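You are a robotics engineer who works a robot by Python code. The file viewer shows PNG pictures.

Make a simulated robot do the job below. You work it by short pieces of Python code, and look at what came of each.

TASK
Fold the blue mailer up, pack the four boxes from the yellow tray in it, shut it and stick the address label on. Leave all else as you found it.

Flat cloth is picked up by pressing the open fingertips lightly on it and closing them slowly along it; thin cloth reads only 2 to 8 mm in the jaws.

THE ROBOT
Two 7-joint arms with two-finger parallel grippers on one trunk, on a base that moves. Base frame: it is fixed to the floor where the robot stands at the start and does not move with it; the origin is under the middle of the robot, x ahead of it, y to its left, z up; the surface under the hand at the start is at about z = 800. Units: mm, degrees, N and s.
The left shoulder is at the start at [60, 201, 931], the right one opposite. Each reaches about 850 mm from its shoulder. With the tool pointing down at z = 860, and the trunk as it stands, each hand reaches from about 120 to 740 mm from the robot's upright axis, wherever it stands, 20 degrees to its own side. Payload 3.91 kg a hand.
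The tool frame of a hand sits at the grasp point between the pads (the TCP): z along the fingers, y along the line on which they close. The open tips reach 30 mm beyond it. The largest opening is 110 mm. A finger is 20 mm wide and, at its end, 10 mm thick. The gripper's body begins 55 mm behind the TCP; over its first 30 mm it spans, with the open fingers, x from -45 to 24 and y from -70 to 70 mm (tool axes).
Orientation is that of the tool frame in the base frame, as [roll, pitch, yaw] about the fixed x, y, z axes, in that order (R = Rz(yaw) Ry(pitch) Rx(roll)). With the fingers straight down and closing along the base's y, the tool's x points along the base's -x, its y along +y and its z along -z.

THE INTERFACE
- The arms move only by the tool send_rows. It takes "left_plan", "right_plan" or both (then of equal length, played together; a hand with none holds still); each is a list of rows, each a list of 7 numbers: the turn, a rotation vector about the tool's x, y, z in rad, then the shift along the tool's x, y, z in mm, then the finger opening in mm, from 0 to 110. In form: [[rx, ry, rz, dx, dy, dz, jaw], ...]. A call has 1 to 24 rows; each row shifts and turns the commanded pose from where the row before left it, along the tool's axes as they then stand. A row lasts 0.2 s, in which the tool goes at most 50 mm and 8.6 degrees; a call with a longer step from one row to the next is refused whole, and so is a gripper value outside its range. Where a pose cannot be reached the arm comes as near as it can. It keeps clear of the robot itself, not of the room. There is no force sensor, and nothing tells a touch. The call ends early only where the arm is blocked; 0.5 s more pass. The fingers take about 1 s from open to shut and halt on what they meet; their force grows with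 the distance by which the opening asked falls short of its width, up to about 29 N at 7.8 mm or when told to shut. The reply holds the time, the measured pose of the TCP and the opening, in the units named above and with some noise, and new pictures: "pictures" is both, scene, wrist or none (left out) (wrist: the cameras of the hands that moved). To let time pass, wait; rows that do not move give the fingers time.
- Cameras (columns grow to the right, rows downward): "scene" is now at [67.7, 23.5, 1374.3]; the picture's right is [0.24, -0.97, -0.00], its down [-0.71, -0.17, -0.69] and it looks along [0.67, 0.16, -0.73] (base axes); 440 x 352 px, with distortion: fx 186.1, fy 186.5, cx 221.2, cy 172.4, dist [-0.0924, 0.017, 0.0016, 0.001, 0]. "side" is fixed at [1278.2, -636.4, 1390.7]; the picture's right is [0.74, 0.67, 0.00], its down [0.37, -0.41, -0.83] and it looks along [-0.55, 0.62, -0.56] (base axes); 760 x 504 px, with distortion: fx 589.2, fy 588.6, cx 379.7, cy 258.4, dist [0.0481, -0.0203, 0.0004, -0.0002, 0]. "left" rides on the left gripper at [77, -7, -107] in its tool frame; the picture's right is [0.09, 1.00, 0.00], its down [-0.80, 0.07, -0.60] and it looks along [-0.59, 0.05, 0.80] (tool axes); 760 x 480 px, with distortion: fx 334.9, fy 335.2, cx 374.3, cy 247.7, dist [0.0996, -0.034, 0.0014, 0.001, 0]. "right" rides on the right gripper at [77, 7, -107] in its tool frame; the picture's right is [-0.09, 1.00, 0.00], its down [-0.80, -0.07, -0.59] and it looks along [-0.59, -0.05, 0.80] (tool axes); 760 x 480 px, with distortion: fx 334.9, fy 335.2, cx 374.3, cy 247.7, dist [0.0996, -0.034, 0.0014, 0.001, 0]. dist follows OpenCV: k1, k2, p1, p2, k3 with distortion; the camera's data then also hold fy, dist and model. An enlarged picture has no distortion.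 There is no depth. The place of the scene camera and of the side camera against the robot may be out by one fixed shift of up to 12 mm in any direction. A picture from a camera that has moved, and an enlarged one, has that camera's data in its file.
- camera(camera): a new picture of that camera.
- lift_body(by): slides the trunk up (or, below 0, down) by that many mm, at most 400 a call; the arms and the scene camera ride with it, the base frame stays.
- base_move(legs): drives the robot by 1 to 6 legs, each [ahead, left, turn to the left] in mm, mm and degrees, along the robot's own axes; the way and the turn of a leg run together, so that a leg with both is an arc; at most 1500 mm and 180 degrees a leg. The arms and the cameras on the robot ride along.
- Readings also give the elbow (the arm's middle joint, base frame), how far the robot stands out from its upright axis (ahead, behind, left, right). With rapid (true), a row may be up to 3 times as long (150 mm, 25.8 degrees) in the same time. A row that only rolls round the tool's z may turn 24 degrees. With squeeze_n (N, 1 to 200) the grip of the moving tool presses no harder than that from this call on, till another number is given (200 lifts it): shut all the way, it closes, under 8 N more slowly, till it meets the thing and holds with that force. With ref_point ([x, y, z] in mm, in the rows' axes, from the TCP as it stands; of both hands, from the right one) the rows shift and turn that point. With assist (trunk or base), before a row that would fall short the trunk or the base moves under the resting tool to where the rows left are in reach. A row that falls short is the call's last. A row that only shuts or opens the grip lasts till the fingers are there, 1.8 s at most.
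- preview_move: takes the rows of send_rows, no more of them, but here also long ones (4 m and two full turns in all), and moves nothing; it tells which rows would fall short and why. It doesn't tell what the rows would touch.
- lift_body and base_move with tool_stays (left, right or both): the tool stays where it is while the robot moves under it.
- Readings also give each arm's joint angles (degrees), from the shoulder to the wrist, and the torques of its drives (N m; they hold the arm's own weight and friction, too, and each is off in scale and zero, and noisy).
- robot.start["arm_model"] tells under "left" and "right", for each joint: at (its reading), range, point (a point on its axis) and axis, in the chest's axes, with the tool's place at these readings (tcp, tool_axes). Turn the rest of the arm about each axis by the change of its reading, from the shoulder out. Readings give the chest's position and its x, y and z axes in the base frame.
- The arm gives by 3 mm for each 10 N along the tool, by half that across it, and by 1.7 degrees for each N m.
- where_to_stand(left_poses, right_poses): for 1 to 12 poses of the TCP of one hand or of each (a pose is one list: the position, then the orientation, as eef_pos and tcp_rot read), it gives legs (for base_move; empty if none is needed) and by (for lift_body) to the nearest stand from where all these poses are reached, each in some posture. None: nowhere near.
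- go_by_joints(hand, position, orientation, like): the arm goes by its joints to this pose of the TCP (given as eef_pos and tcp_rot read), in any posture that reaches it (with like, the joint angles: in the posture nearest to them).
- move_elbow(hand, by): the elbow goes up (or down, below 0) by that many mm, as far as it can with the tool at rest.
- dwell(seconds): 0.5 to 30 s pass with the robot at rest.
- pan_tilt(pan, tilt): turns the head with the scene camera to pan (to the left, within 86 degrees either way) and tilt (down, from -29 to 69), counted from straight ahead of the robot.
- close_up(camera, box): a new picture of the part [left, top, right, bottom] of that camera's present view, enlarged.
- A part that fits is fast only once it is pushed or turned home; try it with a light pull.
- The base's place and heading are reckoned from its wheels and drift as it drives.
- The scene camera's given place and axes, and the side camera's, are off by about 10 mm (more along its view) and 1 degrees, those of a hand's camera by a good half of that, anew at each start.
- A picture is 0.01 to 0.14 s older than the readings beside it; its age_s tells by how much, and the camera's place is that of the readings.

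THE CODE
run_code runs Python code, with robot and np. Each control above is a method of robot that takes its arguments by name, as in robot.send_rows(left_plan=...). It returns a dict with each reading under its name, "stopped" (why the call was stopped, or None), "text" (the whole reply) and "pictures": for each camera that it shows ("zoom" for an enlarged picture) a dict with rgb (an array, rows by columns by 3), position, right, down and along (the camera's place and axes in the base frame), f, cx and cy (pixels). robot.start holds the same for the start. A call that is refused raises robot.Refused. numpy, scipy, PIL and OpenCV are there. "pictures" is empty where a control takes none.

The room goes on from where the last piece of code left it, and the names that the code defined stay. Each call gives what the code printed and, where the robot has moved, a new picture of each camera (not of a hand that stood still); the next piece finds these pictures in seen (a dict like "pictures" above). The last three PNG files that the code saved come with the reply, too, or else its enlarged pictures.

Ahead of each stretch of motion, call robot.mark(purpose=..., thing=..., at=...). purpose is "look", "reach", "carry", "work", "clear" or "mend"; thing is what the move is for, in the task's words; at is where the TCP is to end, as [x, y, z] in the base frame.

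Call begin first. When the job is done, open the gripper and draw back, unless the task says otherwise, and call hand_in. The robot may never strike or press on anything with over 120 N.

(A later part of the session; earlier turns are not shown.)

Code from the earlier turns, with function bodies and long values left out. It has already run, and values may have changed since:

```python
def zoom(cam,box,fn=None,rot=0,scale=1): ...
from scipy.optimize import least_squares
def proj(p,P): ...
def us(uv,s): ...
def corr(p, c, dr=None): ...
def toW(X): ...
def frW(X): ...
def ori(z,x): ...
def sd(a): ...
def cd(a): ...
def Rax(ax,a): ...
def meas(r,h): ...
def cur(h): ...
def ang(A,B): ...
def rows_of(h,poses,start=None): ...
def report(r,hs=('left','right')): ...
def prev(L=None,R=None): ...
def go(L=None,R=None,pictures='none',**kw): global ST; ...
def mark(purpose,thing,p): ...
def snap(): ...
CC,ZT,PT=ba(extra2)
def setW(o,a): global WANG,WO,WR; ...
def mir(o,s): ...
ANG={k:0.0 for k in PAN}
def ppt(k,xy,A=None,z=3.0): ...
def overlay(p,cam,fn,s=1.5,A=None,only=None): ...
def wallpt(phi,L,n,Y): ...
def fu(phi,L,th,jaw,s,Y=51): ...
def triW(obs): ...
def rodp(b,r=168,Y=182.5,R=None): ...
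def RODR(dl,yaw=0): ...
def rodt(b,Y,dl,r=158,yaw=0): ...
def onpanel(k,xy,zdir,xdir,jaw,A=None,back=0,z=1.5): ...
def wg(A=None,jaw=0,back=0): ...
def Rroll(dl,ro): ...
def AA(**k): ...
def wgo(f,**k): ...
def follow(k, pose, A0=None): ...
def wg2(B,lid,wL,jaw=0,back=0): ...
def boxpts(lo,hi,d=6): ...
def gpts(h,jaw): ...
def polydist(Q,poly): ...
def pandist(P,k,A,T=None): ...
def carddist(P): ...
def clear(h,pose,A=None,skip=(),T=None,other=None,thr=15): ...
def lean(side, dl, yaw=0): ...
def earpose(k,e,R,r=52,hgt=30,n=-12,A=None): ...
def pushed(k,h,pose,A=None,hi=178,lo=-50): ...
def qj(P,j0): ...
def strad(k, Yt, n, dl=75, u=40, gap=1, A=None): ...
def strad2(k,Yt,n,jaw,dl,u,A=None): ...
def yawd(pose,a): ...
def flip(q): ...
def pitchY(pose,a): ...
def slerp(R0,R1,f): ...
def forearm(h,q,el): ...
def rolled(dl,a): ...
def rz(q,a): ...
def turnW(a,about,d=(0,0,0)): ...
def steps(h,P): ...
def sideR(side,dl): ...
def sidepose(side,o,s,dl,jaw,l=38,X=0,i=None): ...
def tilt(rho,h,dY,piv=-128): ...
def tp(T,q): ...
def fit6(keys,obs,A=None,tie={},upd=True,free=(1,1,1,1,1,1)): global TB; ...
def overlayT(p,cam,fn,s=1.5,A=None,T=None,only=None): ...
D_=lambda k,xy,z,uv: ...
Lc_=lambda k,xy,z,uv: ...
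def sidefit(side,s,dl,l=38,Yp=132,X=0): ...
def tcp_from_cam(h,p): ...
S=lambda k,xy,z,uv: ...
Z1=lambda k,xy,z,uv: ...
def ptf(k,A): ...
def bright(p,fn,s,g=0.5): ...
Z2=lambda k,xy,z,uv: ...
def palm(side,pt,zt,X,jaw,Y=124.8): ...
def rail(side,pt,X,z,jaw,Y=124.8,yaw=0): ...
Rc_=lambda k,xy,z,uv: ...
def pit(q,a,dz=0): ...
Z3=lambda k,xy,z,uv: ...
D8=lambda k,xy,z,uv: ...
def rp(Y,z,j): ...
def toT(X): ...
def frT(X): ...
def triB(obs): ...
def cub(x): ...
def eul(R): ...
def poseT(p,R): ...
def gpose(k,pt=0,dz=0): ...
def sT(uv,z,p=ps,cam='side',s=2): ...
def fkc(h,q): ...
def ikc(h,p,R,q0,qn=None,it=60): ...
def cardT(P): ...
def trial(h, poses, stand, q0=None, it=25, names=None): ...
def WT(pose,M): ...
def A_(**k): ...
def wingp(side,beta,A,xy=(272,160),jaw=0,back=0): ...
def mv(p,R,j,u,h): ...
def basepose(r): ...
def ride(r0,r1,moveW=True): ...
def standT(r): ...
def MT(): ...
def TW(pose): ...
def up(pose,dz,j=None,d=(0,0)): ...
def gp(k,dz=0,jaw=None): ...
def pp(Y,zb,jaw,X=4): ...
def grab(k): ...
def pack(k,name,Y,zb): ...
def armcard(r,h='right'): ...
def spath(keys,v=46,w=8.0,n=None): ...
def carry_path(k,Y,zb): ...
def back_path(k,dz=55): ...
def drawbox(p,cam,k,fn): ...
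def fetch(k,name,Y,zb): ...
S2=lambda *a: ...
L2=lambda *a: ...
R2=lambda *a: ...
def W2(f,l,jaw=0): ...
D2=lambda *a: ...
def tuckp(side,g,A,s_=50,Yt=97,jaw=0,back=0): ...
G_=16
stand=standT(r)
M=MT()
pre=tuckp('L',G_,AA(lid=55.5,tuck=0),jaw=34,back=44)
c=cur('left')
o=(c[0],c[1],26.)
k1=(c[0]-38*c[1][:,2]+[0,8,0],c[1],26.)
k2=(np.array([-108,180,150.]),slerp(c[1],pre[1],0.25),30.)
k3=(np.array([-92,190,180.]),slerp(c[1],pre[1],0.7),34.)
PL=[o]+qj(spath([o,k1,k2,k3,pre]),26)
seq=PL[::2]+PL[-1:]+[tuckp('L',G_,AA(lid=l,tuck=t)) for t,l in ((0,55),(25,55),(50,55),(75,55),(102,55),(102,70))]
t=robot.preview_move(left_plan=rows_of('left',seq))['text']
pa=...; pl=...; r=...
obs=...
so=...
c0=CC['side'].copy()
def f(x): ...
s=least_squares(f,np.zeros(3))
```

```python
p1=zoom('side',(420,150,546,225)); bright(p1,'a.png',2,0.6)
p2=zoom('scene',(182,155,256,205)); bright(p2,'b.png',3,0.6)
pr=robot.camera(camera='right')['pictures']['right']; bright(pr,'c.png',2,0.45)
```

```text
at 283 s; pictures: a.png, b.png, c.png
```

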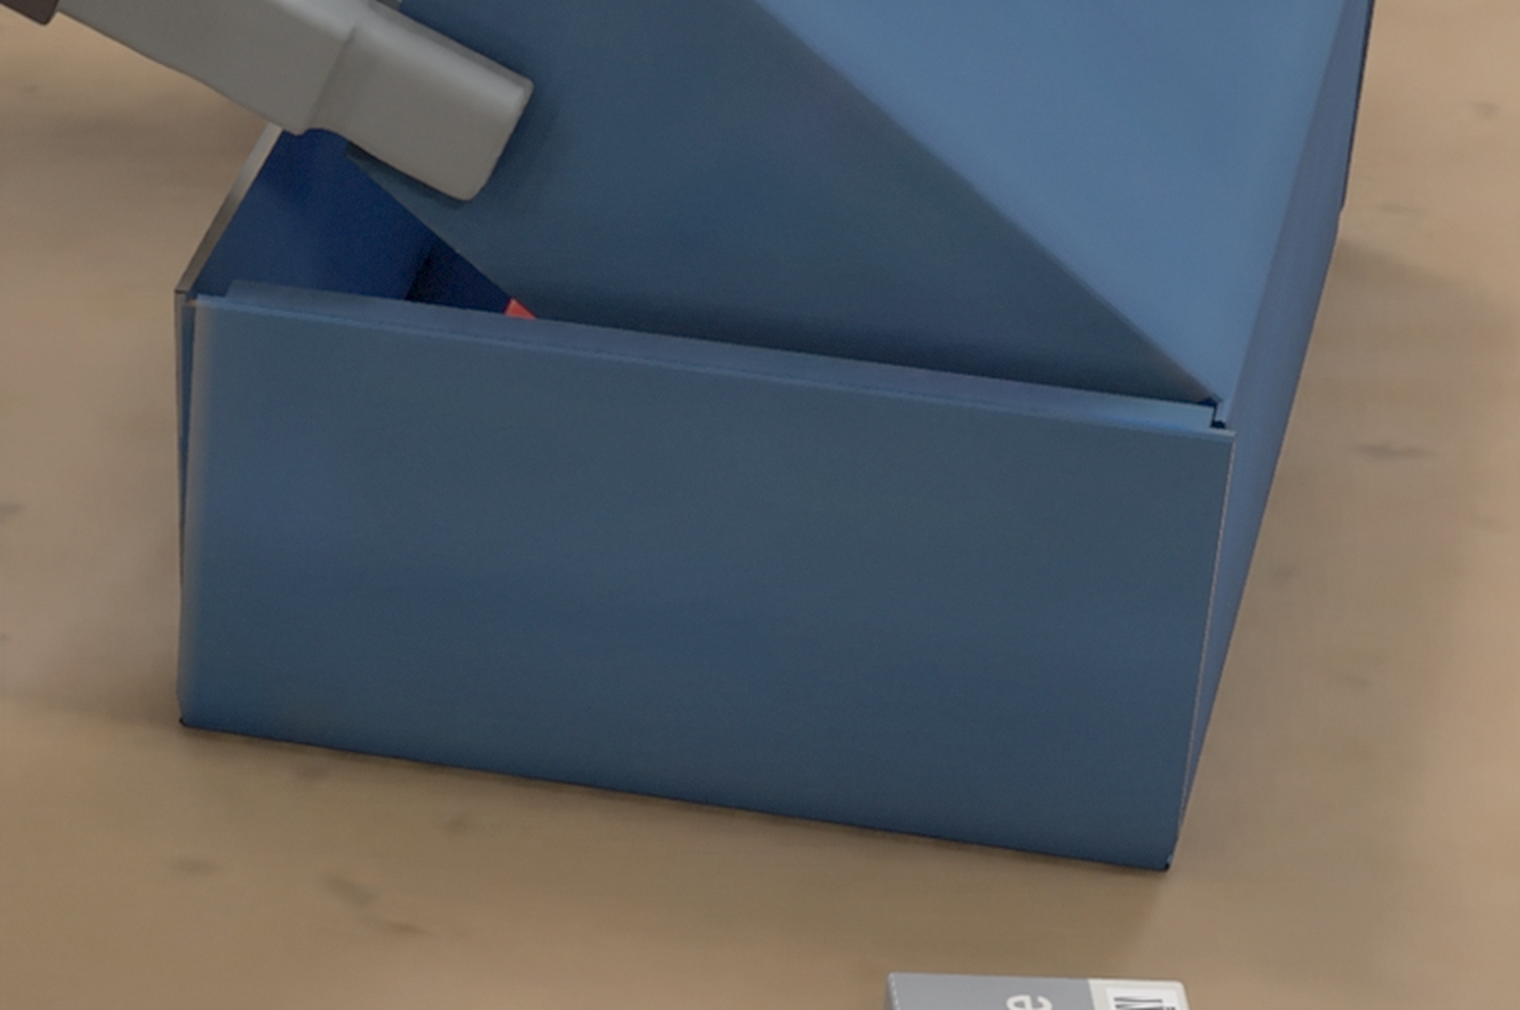

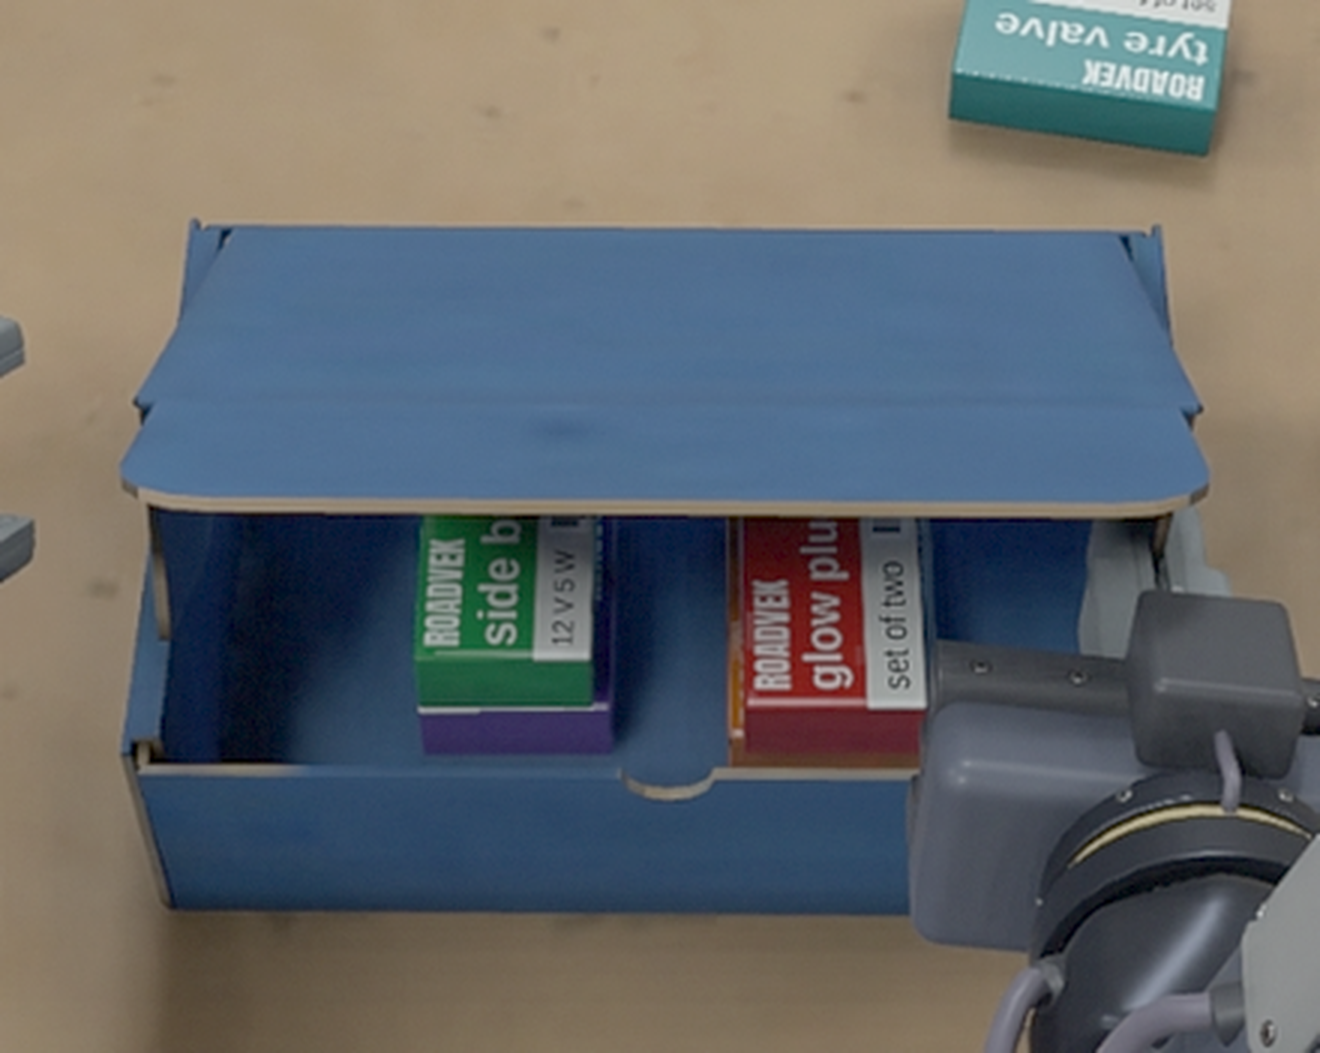

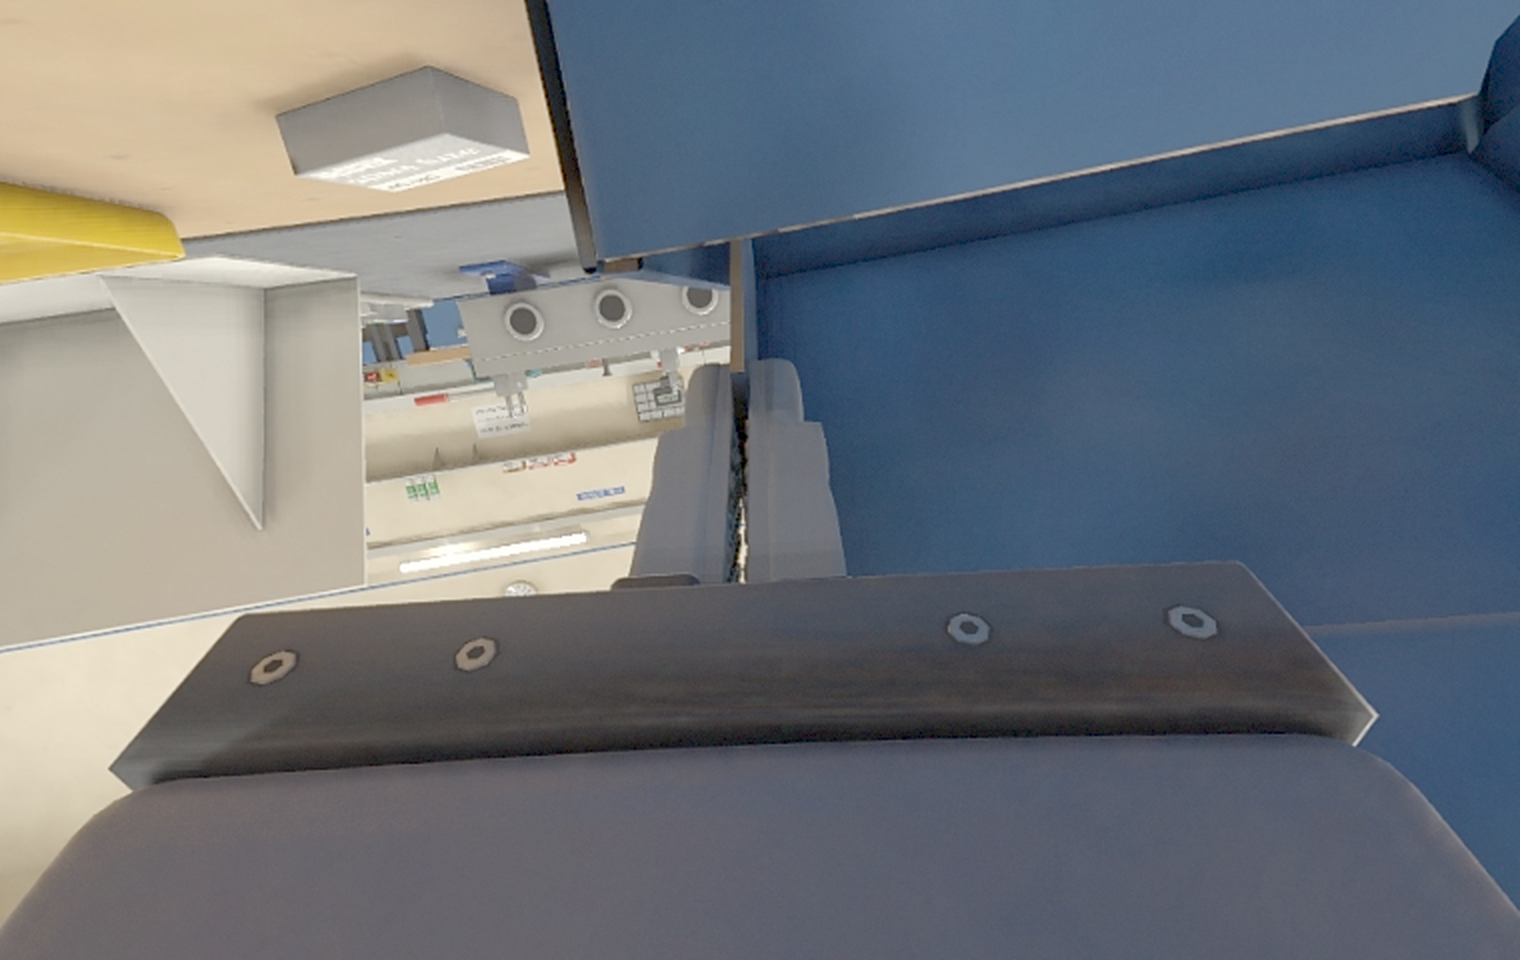

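```python
ANG.update(F=88.2,B=91.3,lid=52.7,tuck=-1.5,wL=91,wR=96)
setW(frW([-1,0,0]),WANG)
fp=boxpts((-10,0.85,5),(10,10.85,30),1.0); fp=np.vstack([fp,boxpts((-10,0.85,-10),(10,14.85,5),1.5)]); fp=np.vstack([fp,fp*[1,-1,1]])
def dd(pose,ks,A): Pn=fp@pose[1].T+pose[0]; return min(pandist(Pn,k,A,None).min() for k in ks)
for g in (10,16,24):
  for s_ in (44,50,56):
    th=96.
    while dd(tuckp('L',g,AA(tuck=th,lid=55),s_,98),['wL'],AA(tuck=th,lid=55))>0 and th<112: th+=0.5
    l=58.
    while dd(tuckp('L',g,AA(tuck=th,lid=l),s_,98),['F','sL','iL','oL'],AA(tuck=th,lid=l))>0.7: l+=0.5
    A=AA(tuck=th,lid=l); tip=ppt('tuck',(388,0),A,0)[0]; q=tuckp('L',g,A,s_,98)
    cam=(gpts('left',0)['cam']@q[1].T+q[0])[:,2].min()
    print(g,s_,'theta',th,'lid',l,'tip',tip,'cam z %.0f'%cam)
print(ppt('F',(-157.7,0),ANG,3))
```

```text
10 44 theta 99.0 lid 68.5 tip [-84.1   0.   63.2] cam z 11
10 50 theta 101.0 lid 66.0 tip [-82.1   0.   69.8] cam z 12
10 56 theta 102.0 lid 64.0 tip [-81.1   0.   75.2] cam z 11
16 44 theta 98.0 lid 69.5 tip [-85.    0.   60.6] cam z 24
16 50 theta 100.5 lid 67.0 tip [-82.6   0.   67.1] cam z 24
16 56 theta 102.0 lid 65.0 tip [-81.    0.   72.4] cam z 24
24 44 theta 96.0 lid 69.5 tip [-87.4   0.   61.1] cam z 46
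24 50 theta 96.0 lid 67.5 tip [-87.9   0.   67. ] cam z 46
24 56 theta 96.0 lid 65.5 tip [-88.1   0.   72.9] cam z 46
[[-83.4   0.   76.7]]
at 283 s; pictures: none, as the robot has not moved
```

```python
G_=13; S_=53; YT=98
g=tuckp('L',G_,ANG,S_,YT,jaw=cur('left')[2])
AL=spath([cur('left'),tuckp('L',G_,ANG,S_,YT,jaw=g[2],back=20),g],v=16,n=4)+[(g[0],g[1],0.)]*2
print(steps('left',AL),[clear('left',q,thr=10)[:2] for q in AL[:4]]); 
fT=follow('tuck',(g[0],g[1],0.))
Rq=Rax((0,1,0),-12)@ori((0,0,-1),(-1,0,0))
def onlid(A,gap,rr=75,Y=-15,R_=Rq):
    Rl,t=ptf('lid',A); nrm_=-Rl[:,2]; Pn=Rl@np.array([158+rr,Y,0])+t
    cs=np.array([[sx*9,sy*9,30] for sx in(-1,1) for sy in(-1,1)])@R_.T
    off=cs[np.argmin(cs@nrm_)]; off=off-R_[:,1]*(off@R_[:,1])
    return (Pn+gap*nrm_-off,R_,0.)
c=cur('right'); o=(c[0],c[1],24.)
k1=(c[0]-36*c[1][:,2]+[0,-8,0],c[1],24.)
k2=(np.array([-92,-182,160.]),slerp(c[1],Rq,0.25),16.)
k3=(np.array([-35,-178,225.]),slerp(c[1],Rq,0.7),6.)
k4=(np.array([15,-90,215.]),Rq,0.)
e=onlid(AA(lid=55),14)
PR=[o]+qj(spath([o,k1,k2,k3,k4,e],v=36),24); PR=[(a,b,0. if i>=len(PR)-6 else j) for i,(a,b,j) in enumerate(PR)]
n=15; k=np.minimum(1,np.minimum((np.arange(n)+1)/1.6,(n-np.arange(n))/2.)); U=np.cumsum(k)/k.sum()
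t0,l0=ANG['tuck'],ANG['lid']; AS=[AA()]*7+[AA(tuck=t0+(101-t0)*u,lid=l0+(55-l0)*u) for u in U]
PL=[fT(jaw=0,tuck=A['tuck'],lid=A['lid']) for A in AS]
N=max(len(PL),len(PR)); print(len(PL),len(PR),steps('right',PR))
for i in range(N):
    a=PL[min(i,len(PL)-1)]; b=PR[min(i,len(PR)-1)]; A=AS[min(i,len(AS)-1)]
    print(i,b[0],b[2],clear('right',b,A,other=a,thr=16)[:3],'|',clear('left',a,A,skip=(('f+','tuck'),('f-','tuck')),thr=8)[:2])
print(robot.preview_move(left_plan=rows_of('left',AL[:4]+PL[7:]))['text']); print(robot.preview_move(right_plan=rows_of('right',PR))['text'])
```

```text
(np.float64(1.9), np.float64(15.1)) [[], [], [], []]
22 16 (np.float64(6.7), np.float64(35.6))
0 [ -64.4 -111.5  118.8] 24.0 [(9.8, 'f-', 'wR'), (11.2, 'f+', 'wR')] | []
1 [ -81.8 -112.8  123.6] 24 [(9.3, 'f+', 'wR'), (11.7, 'f-', 'wR')] | []
2 [ -97.9 -120.6  133.7] 24 [(11.5, 'f+', 'wR')] | []
3 [ -96.1 -153.   145.3] 20.85953909974118 [] | []
4 [ -92.6 -181.3  158. ] 16.48318860922107 [] | []
5 [ -84.8 -181.8  175.6] 16.48318860922107 [] | []
6 [ -69.4 -181.   198.1] 10.688991544847735 [] | []
7 [ -51.1 -179.7  217.4] 10.688991544847735 [] | []
8 [ -34.2 -177.8  225. ] 5.882653540906328 [] | []
9 [ -17.5 -162.2  223.8] 5.882653540906328 [] | []
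10 [  -0.6 -131.2  220.9] 0.0 [] | []
11 [ 12.4 -98.4 216.5] 0.0 [] | []
12 [ 19.9 -72.5 208.9] 0.0 [] | []
13 [ 25.9 -47.8 192.9] 0.0 [] | []
14 [ 29.1 -25.8 173.4] 0.0 [] | []
15 [ 29.6 -15.  162.7] 0.0 [(12.1, 'f+', 'lid'), (12.1, 'f-', 'lid')] | []
16 [ 29.6 -15.  162.7] 0.0 [(12.3, 'f+', 'lid'), (12.3, 'f-', 'lid')] | []
17 [ 29.6 -15.  162.7] 0.0 [(12.5, 'f+', 'lid'), (12.5, 'f-', 'lid')] | []
18 [ 29.6 -15.  162.7] 0.0 [(12.7, 'f+', 'lid'), (12.7, 'f-', 'lid')] | []
19 [ 29.6 -15.  162.7] 0.0 [(13.0, 'f+', 'lid'), (13.0, 'f-', 'lid')] | [(5.2, 'f+', 'wL')]
20 [ 29.6 -15.  162.7] 0.0 [(13.2, 'f+', 'lid'), (13.2, 'f-', 'lid')] | [(1.7, 'f+', 'wL')]
21 [ 29.6 -15.  162.7] 0.0 [(13.3, 'f+', 'lid'), (13.3, 'f-', 'lid')] | [(0.9, 'f+', 'wL')]
every row is in reach
every row is in reach
at 283 s; pictures: scene, side
```

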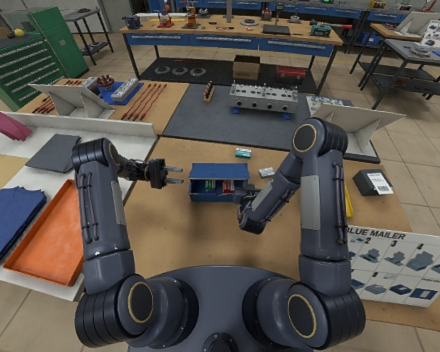

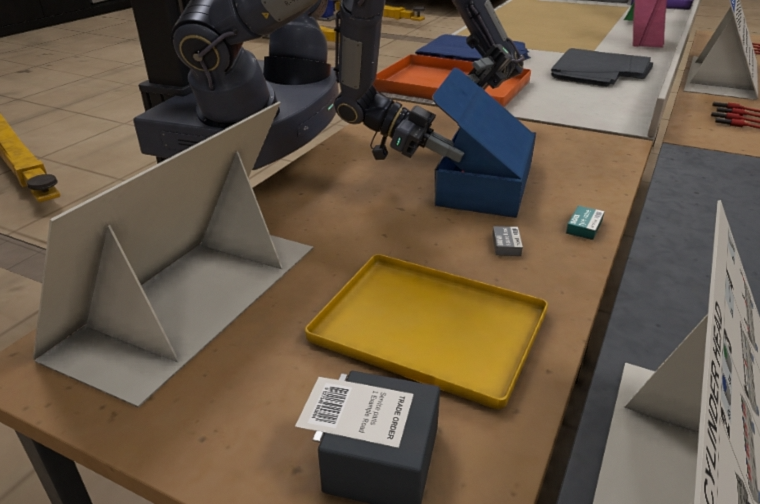

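```python
mark('reach','blue mailer: tuck flap of the lid',AL[-1][0])
r=go(AL,None); rT0=r
pb=zoom('scene',(165,140,255,212)); bright(pb,'b.png',2.5,0.6)
```

```text
left tcp [-84.4 127.4 198.8] err [ 0.6  0.2 -0.1] rot err [-0.1 -0.3 -0. ] jaw 1.8 q [  14   64  -11   82 -116 -104  156] tau [ -5.5 -15.9   1.4  -1.6   0.1  -0.7   0.2]
right tcp [ -64.4 -111.   119.1] err [0.  0.5 0.3] rot err [-0.3 -0.6 -0.1] jaw 1.8 q [  -7   65    4  127 -161   83  164] tau [ -4.2 -11.6   2.1  -0.3  -0.3   0.8   0.2]
t 285.2 chest z 1126.4 stopped None
at 285 s; pictures: scene, left, side, b.png
```

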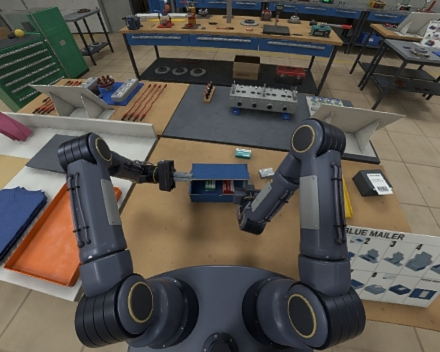

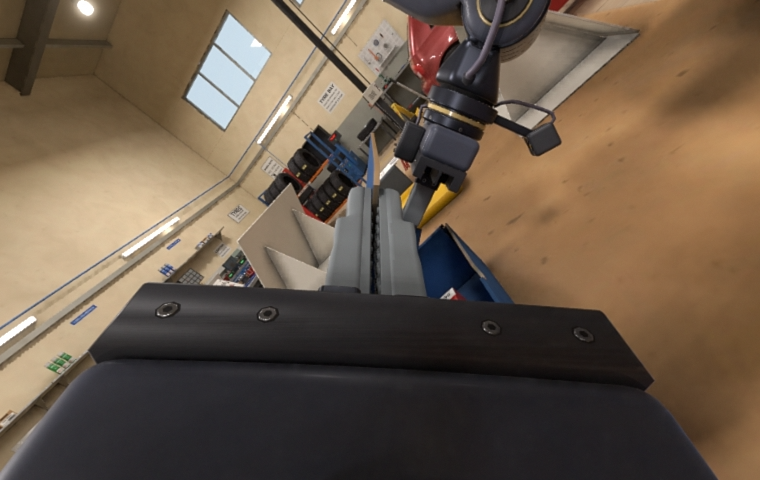

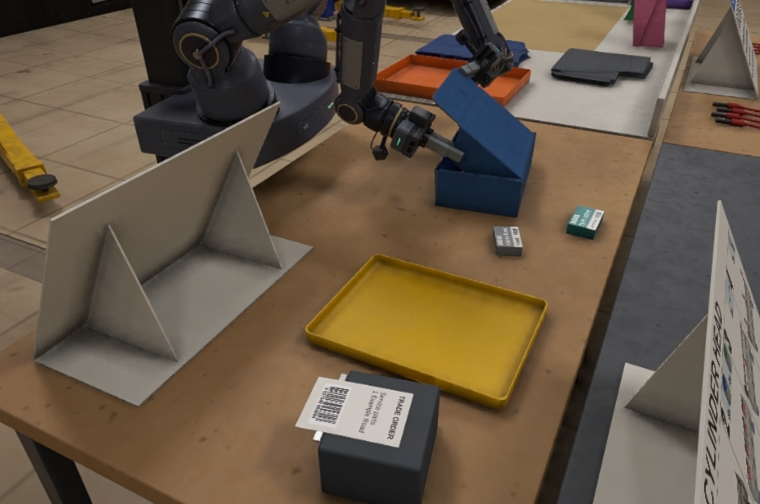

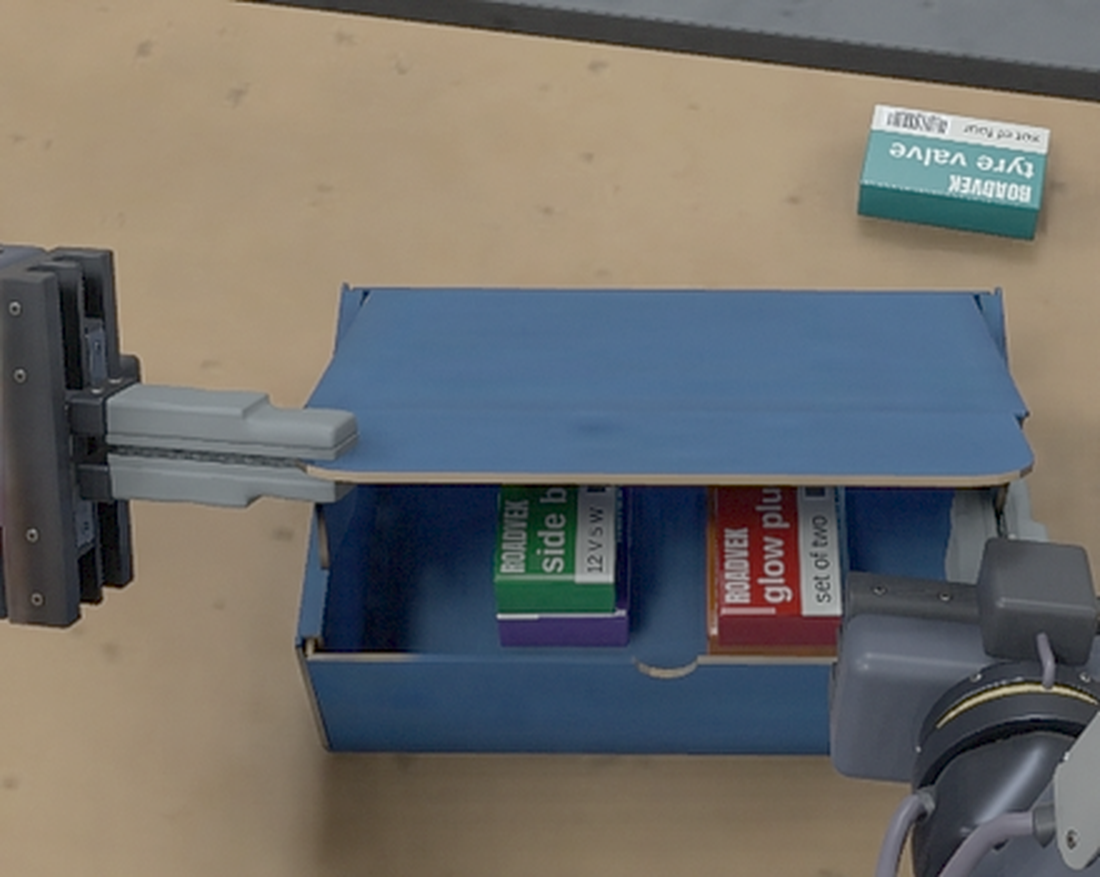

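```python
mark('work','blue mailer: fold the tuck flap in',PL[-1][0])
r=go(PL,PR); ANG.update(tuck=101,lid=55,wR=91)
pa=zoom('side',(405,90,555,225)); bright(pa,'a.png',2,0.6)
pl=robot.camera(camera='left')['pictures']['left']; bright(pl,'b.png',2,0.55)
pb=zoom('scene',(165,140,255,212)); bright(pb,'c.png',2.5,0.6)
```

```text
left tcp [-70.4 126.2 122.2] err [-0.6 -1.1 -0.6] rot err [-0.   0.4  0. ] jaw 1.8 q [  20   63   -2   83 -128  -78   56] tau [ -5.7 -17.2   3.2  -1.7   0.6  -0.8  -0.2]
right tcp [ 28.7 -14.8 162.3] err [-0.8  0.2 -0.4] rot err [-0.2 -0.2  0.1] jaw 0.0 q [-14  58  13  75 -45  52  49] tau [ -5.8 -16.4   3.2  -5.   -0.1  -0.1   0.2]
t 291.6 chest z 1125.1 stopped None
at 292 s; pictures: scene, right, left, side, a.png, b.png, c.png
```

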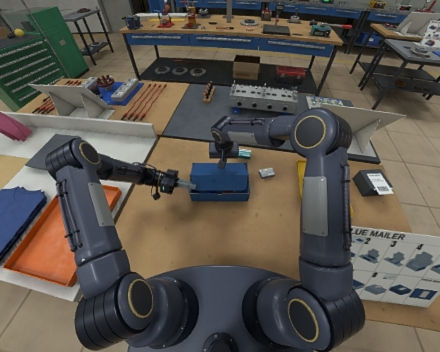

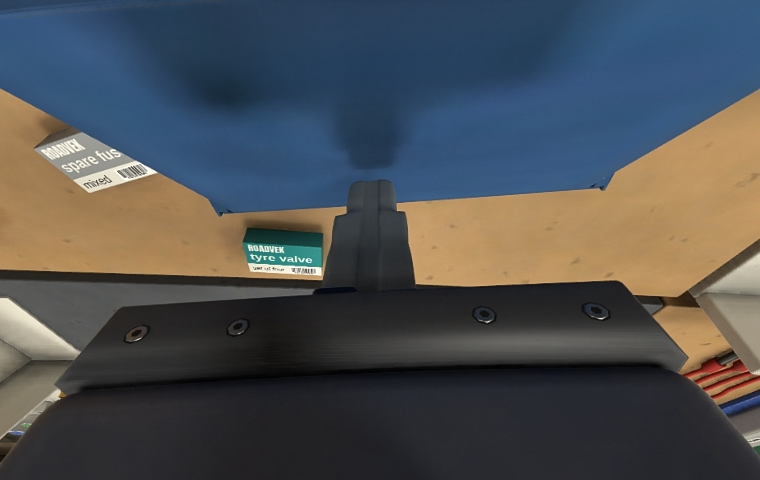

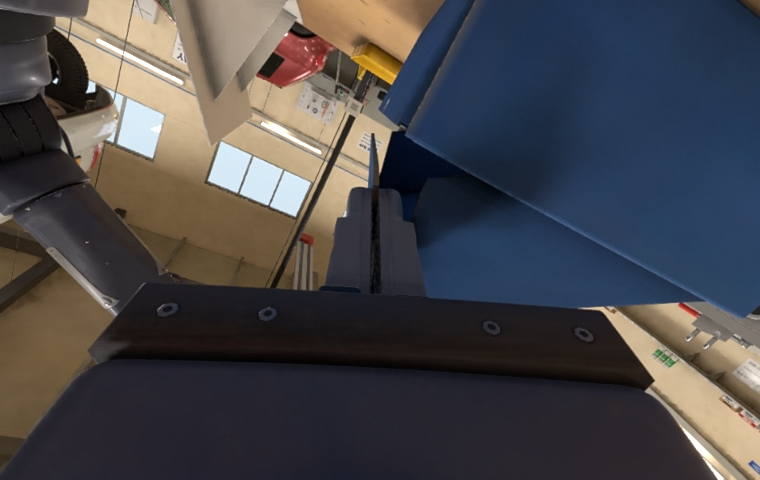

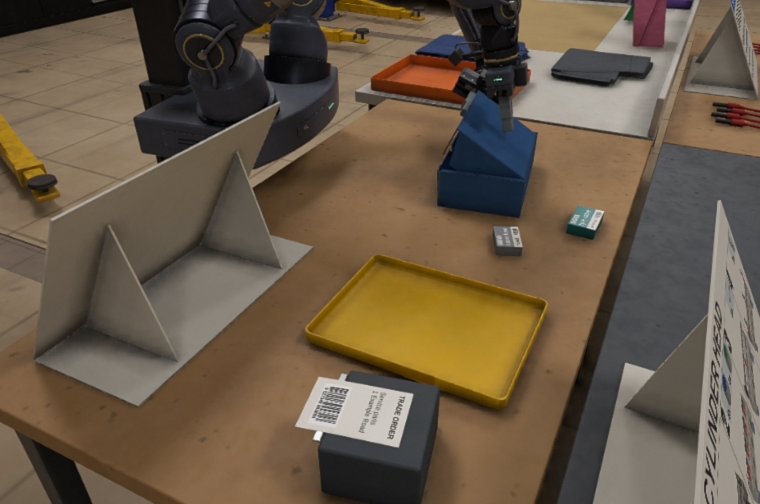

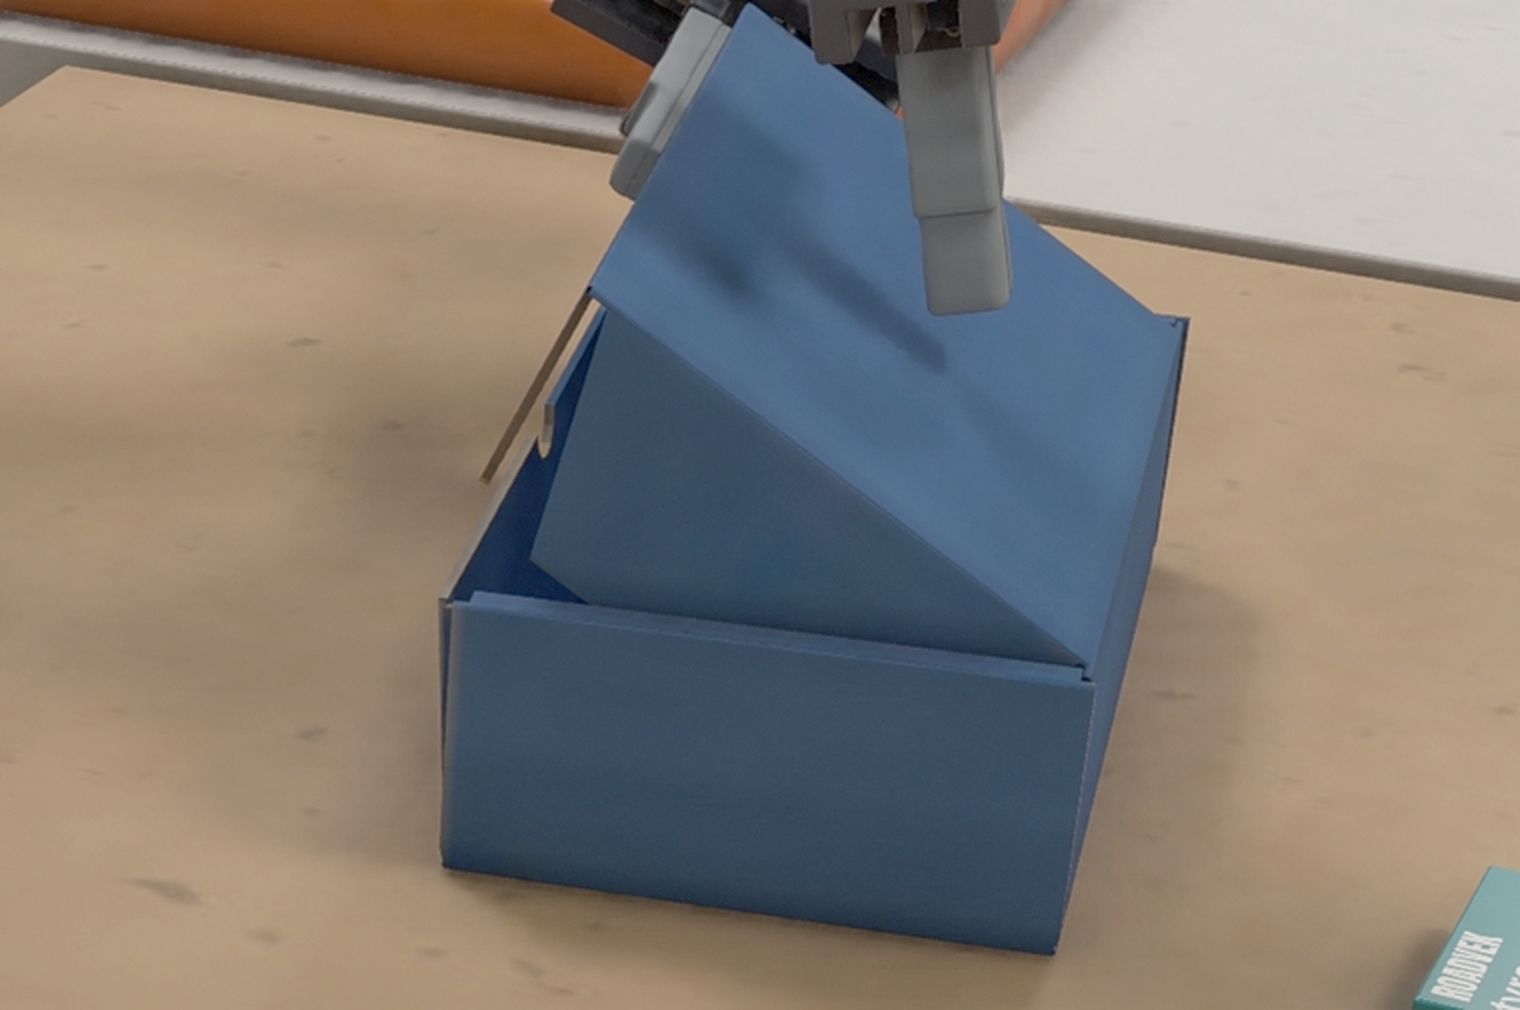

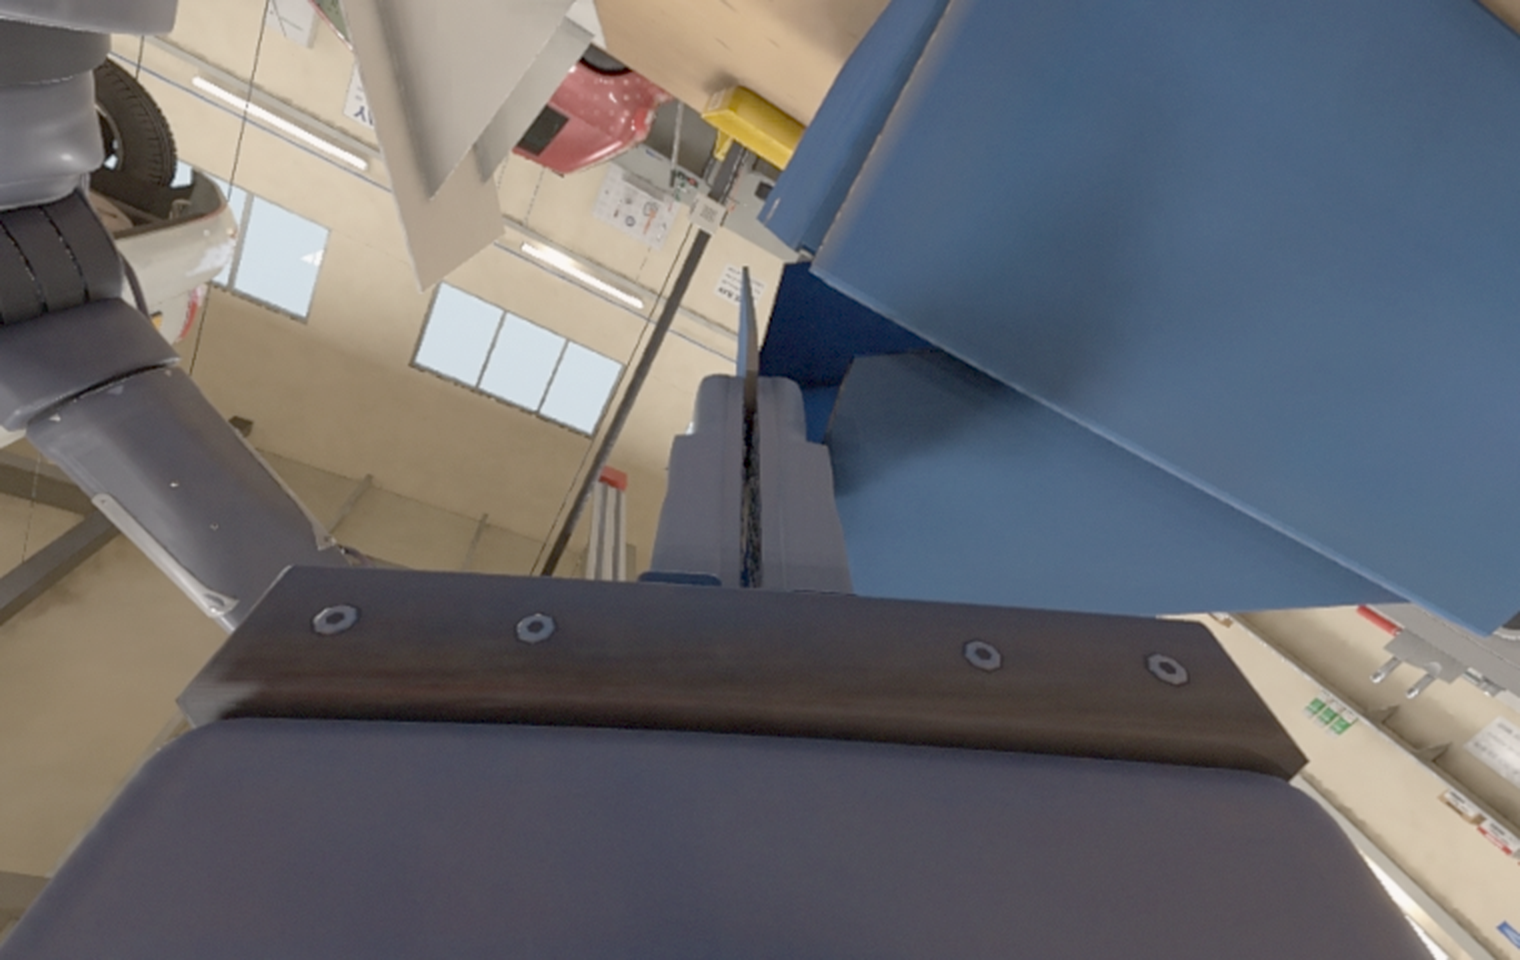

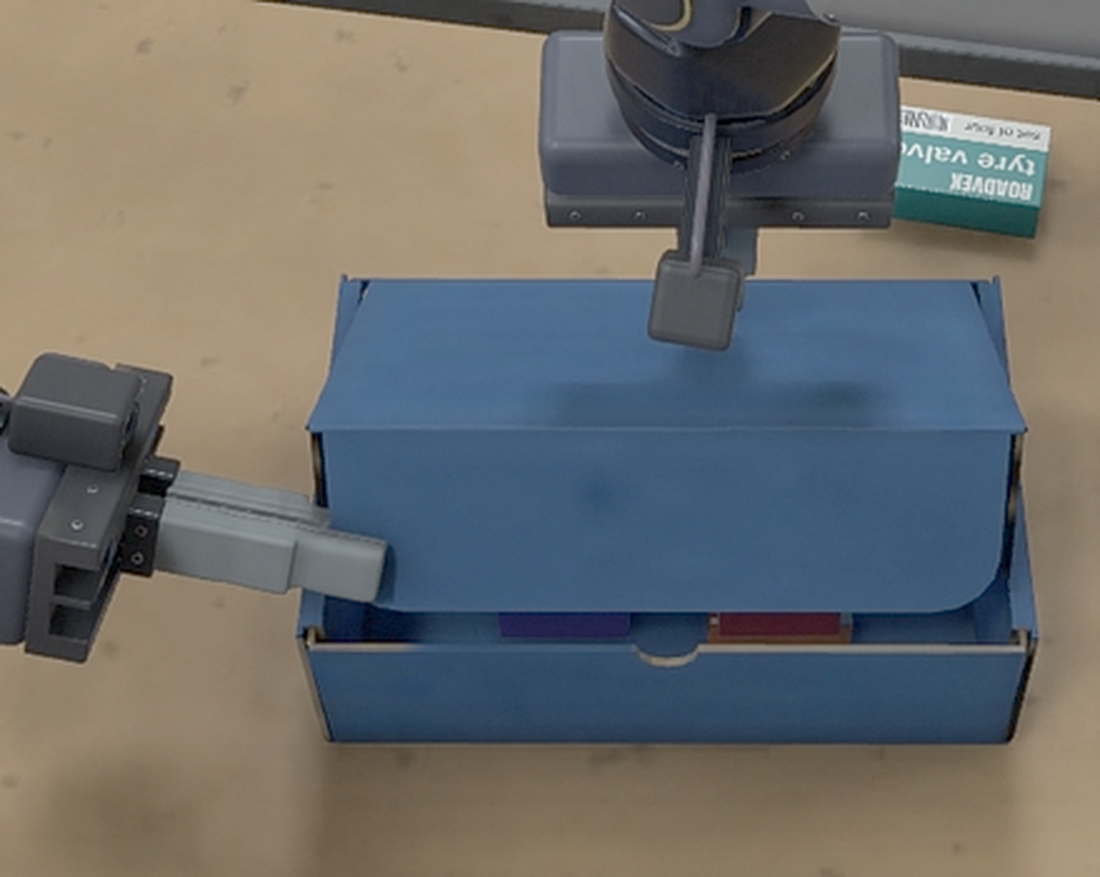

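```python
obs=[D2('tuck',(388,-96),1.5,(485,482)),D2('lid',(317.5,-117.6),0.5,(593,289)),D2('lid',(317.5,117.6),0,(750,3)),D2('wR',(286.4,-184.2),0,(530,558)),
D2('oR',(-82.6,-128),0,(443,866)),D2('oR',(82.6,-128),0,(1055,953)),D2('oR',(82.6,-205.5),0,(1095,686)),D2('oR',(-82.6,-205.5),0,(452,607)),D2('F',(-157.7,-125.5),0,(439,600)),D2('oL',(82.6,205.5),0,(1189,318)),
S2('lid',(317.5,117.6),0.5,(308,428)),S2('lid',(317.5,-117.6),0.5,(1026,429)),S2('tuck',(388,0),0,(667,611)),S2('oL',(82.6,205.5),0,(343,276)),S2('oR',(82.6,-205.5),0,(998,277)),S2('oL',(-82.6,205.5),0,(296,634)),S2('oR',(-82.6,-205.5),0,(1038,636)),
S2('F',(-157.7,125.5),1.5,(306,646)),S2('F',(-157.7,-125.5),1.5,(1028,648)),S2('F',(-82.5,125.5),0,(328,740)),S2('F',(-82.5,-125.5),0,(1010,742)),
L2('wL',(286.4,184.2),0,(852,358)),L2('oL',(-82.6,205.5),0,(811,270))]
y=fit6(['F','B','lid','tuck'],obs,free=(1,1,0,0,0,1))
def margin(A):
    hinge=ppt('lid',(158,0),A,1.5)[0]; tip=ppt('tuck',(388,0),A,0)[0]; w=ppt('F',(-157.7,0),A,3)[0]
    return np.linalg.norm(w-hinge)-np.linalg.norm(tip-hinge)
print('margin',margin(ANG)); report(r)
q=meas(r,'left'); Rt,tt=ptf('tuck',ANG); print('pinch in tuck frame',Rt.T@(q[0]+30*q[1][:,2]-tt), 'twist',np.degrees(np.arcsin((Rt.T@q[1])[2,:])))
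overlay(pa,'side','a.png',2,only=['lid','tuck','F','wR','oR','B']); overlay(pl,'left','b.png',2,only=['tuck','F','wL','oL'])
p1=zoom('left',(320,90,480,260)); bright(p1,'c.png',1.5,0.5)
```

```text
{'F': 87.5, 'B': 92.3, 'lid': 55.3, 'tuck': 99.2} xyz,rpy [5.  1.1 0.  0.  0.  0.5] 
res [1.8 1.8 0.7 1.7 2.8 1.  0.6 2.8 0.9 2.1 0.3 0.6 0.6 1.9 1.3 0.4 0.5 1.3 0.7 3.7 3.3 0.1 2.3]
margin -1.4406950276011514
left tcp [-74.3 125.7 122.2] err [-0.7 -1.1 -0.6] rot err [-0.   0.4  0. ] jaw 1.8 q [  20   63   -2   83 -128  -78   56] tau [ -5.7 -17.2   3.2  -1.7   0.6  -0.8  -0.2]
right tcp [ 23.6 -16.1 162.3] err [-0.8  0.2 -0.4] rot err [-0.2 -0.2  0.1] jaw 0.0 q [-14  58  13  75 -45  52  49] tau [ -5.8 -16.4   3.2  -5.   -0.1  -0.1   0.2]
t 291.6 chest z 1125.1 stopped None
pinch in tuck frame [368.7  96.5  -0.4] twist [ 0.2 89.6 -0.4]
at 292 s; pictures: a.png, b.png, c.png
```

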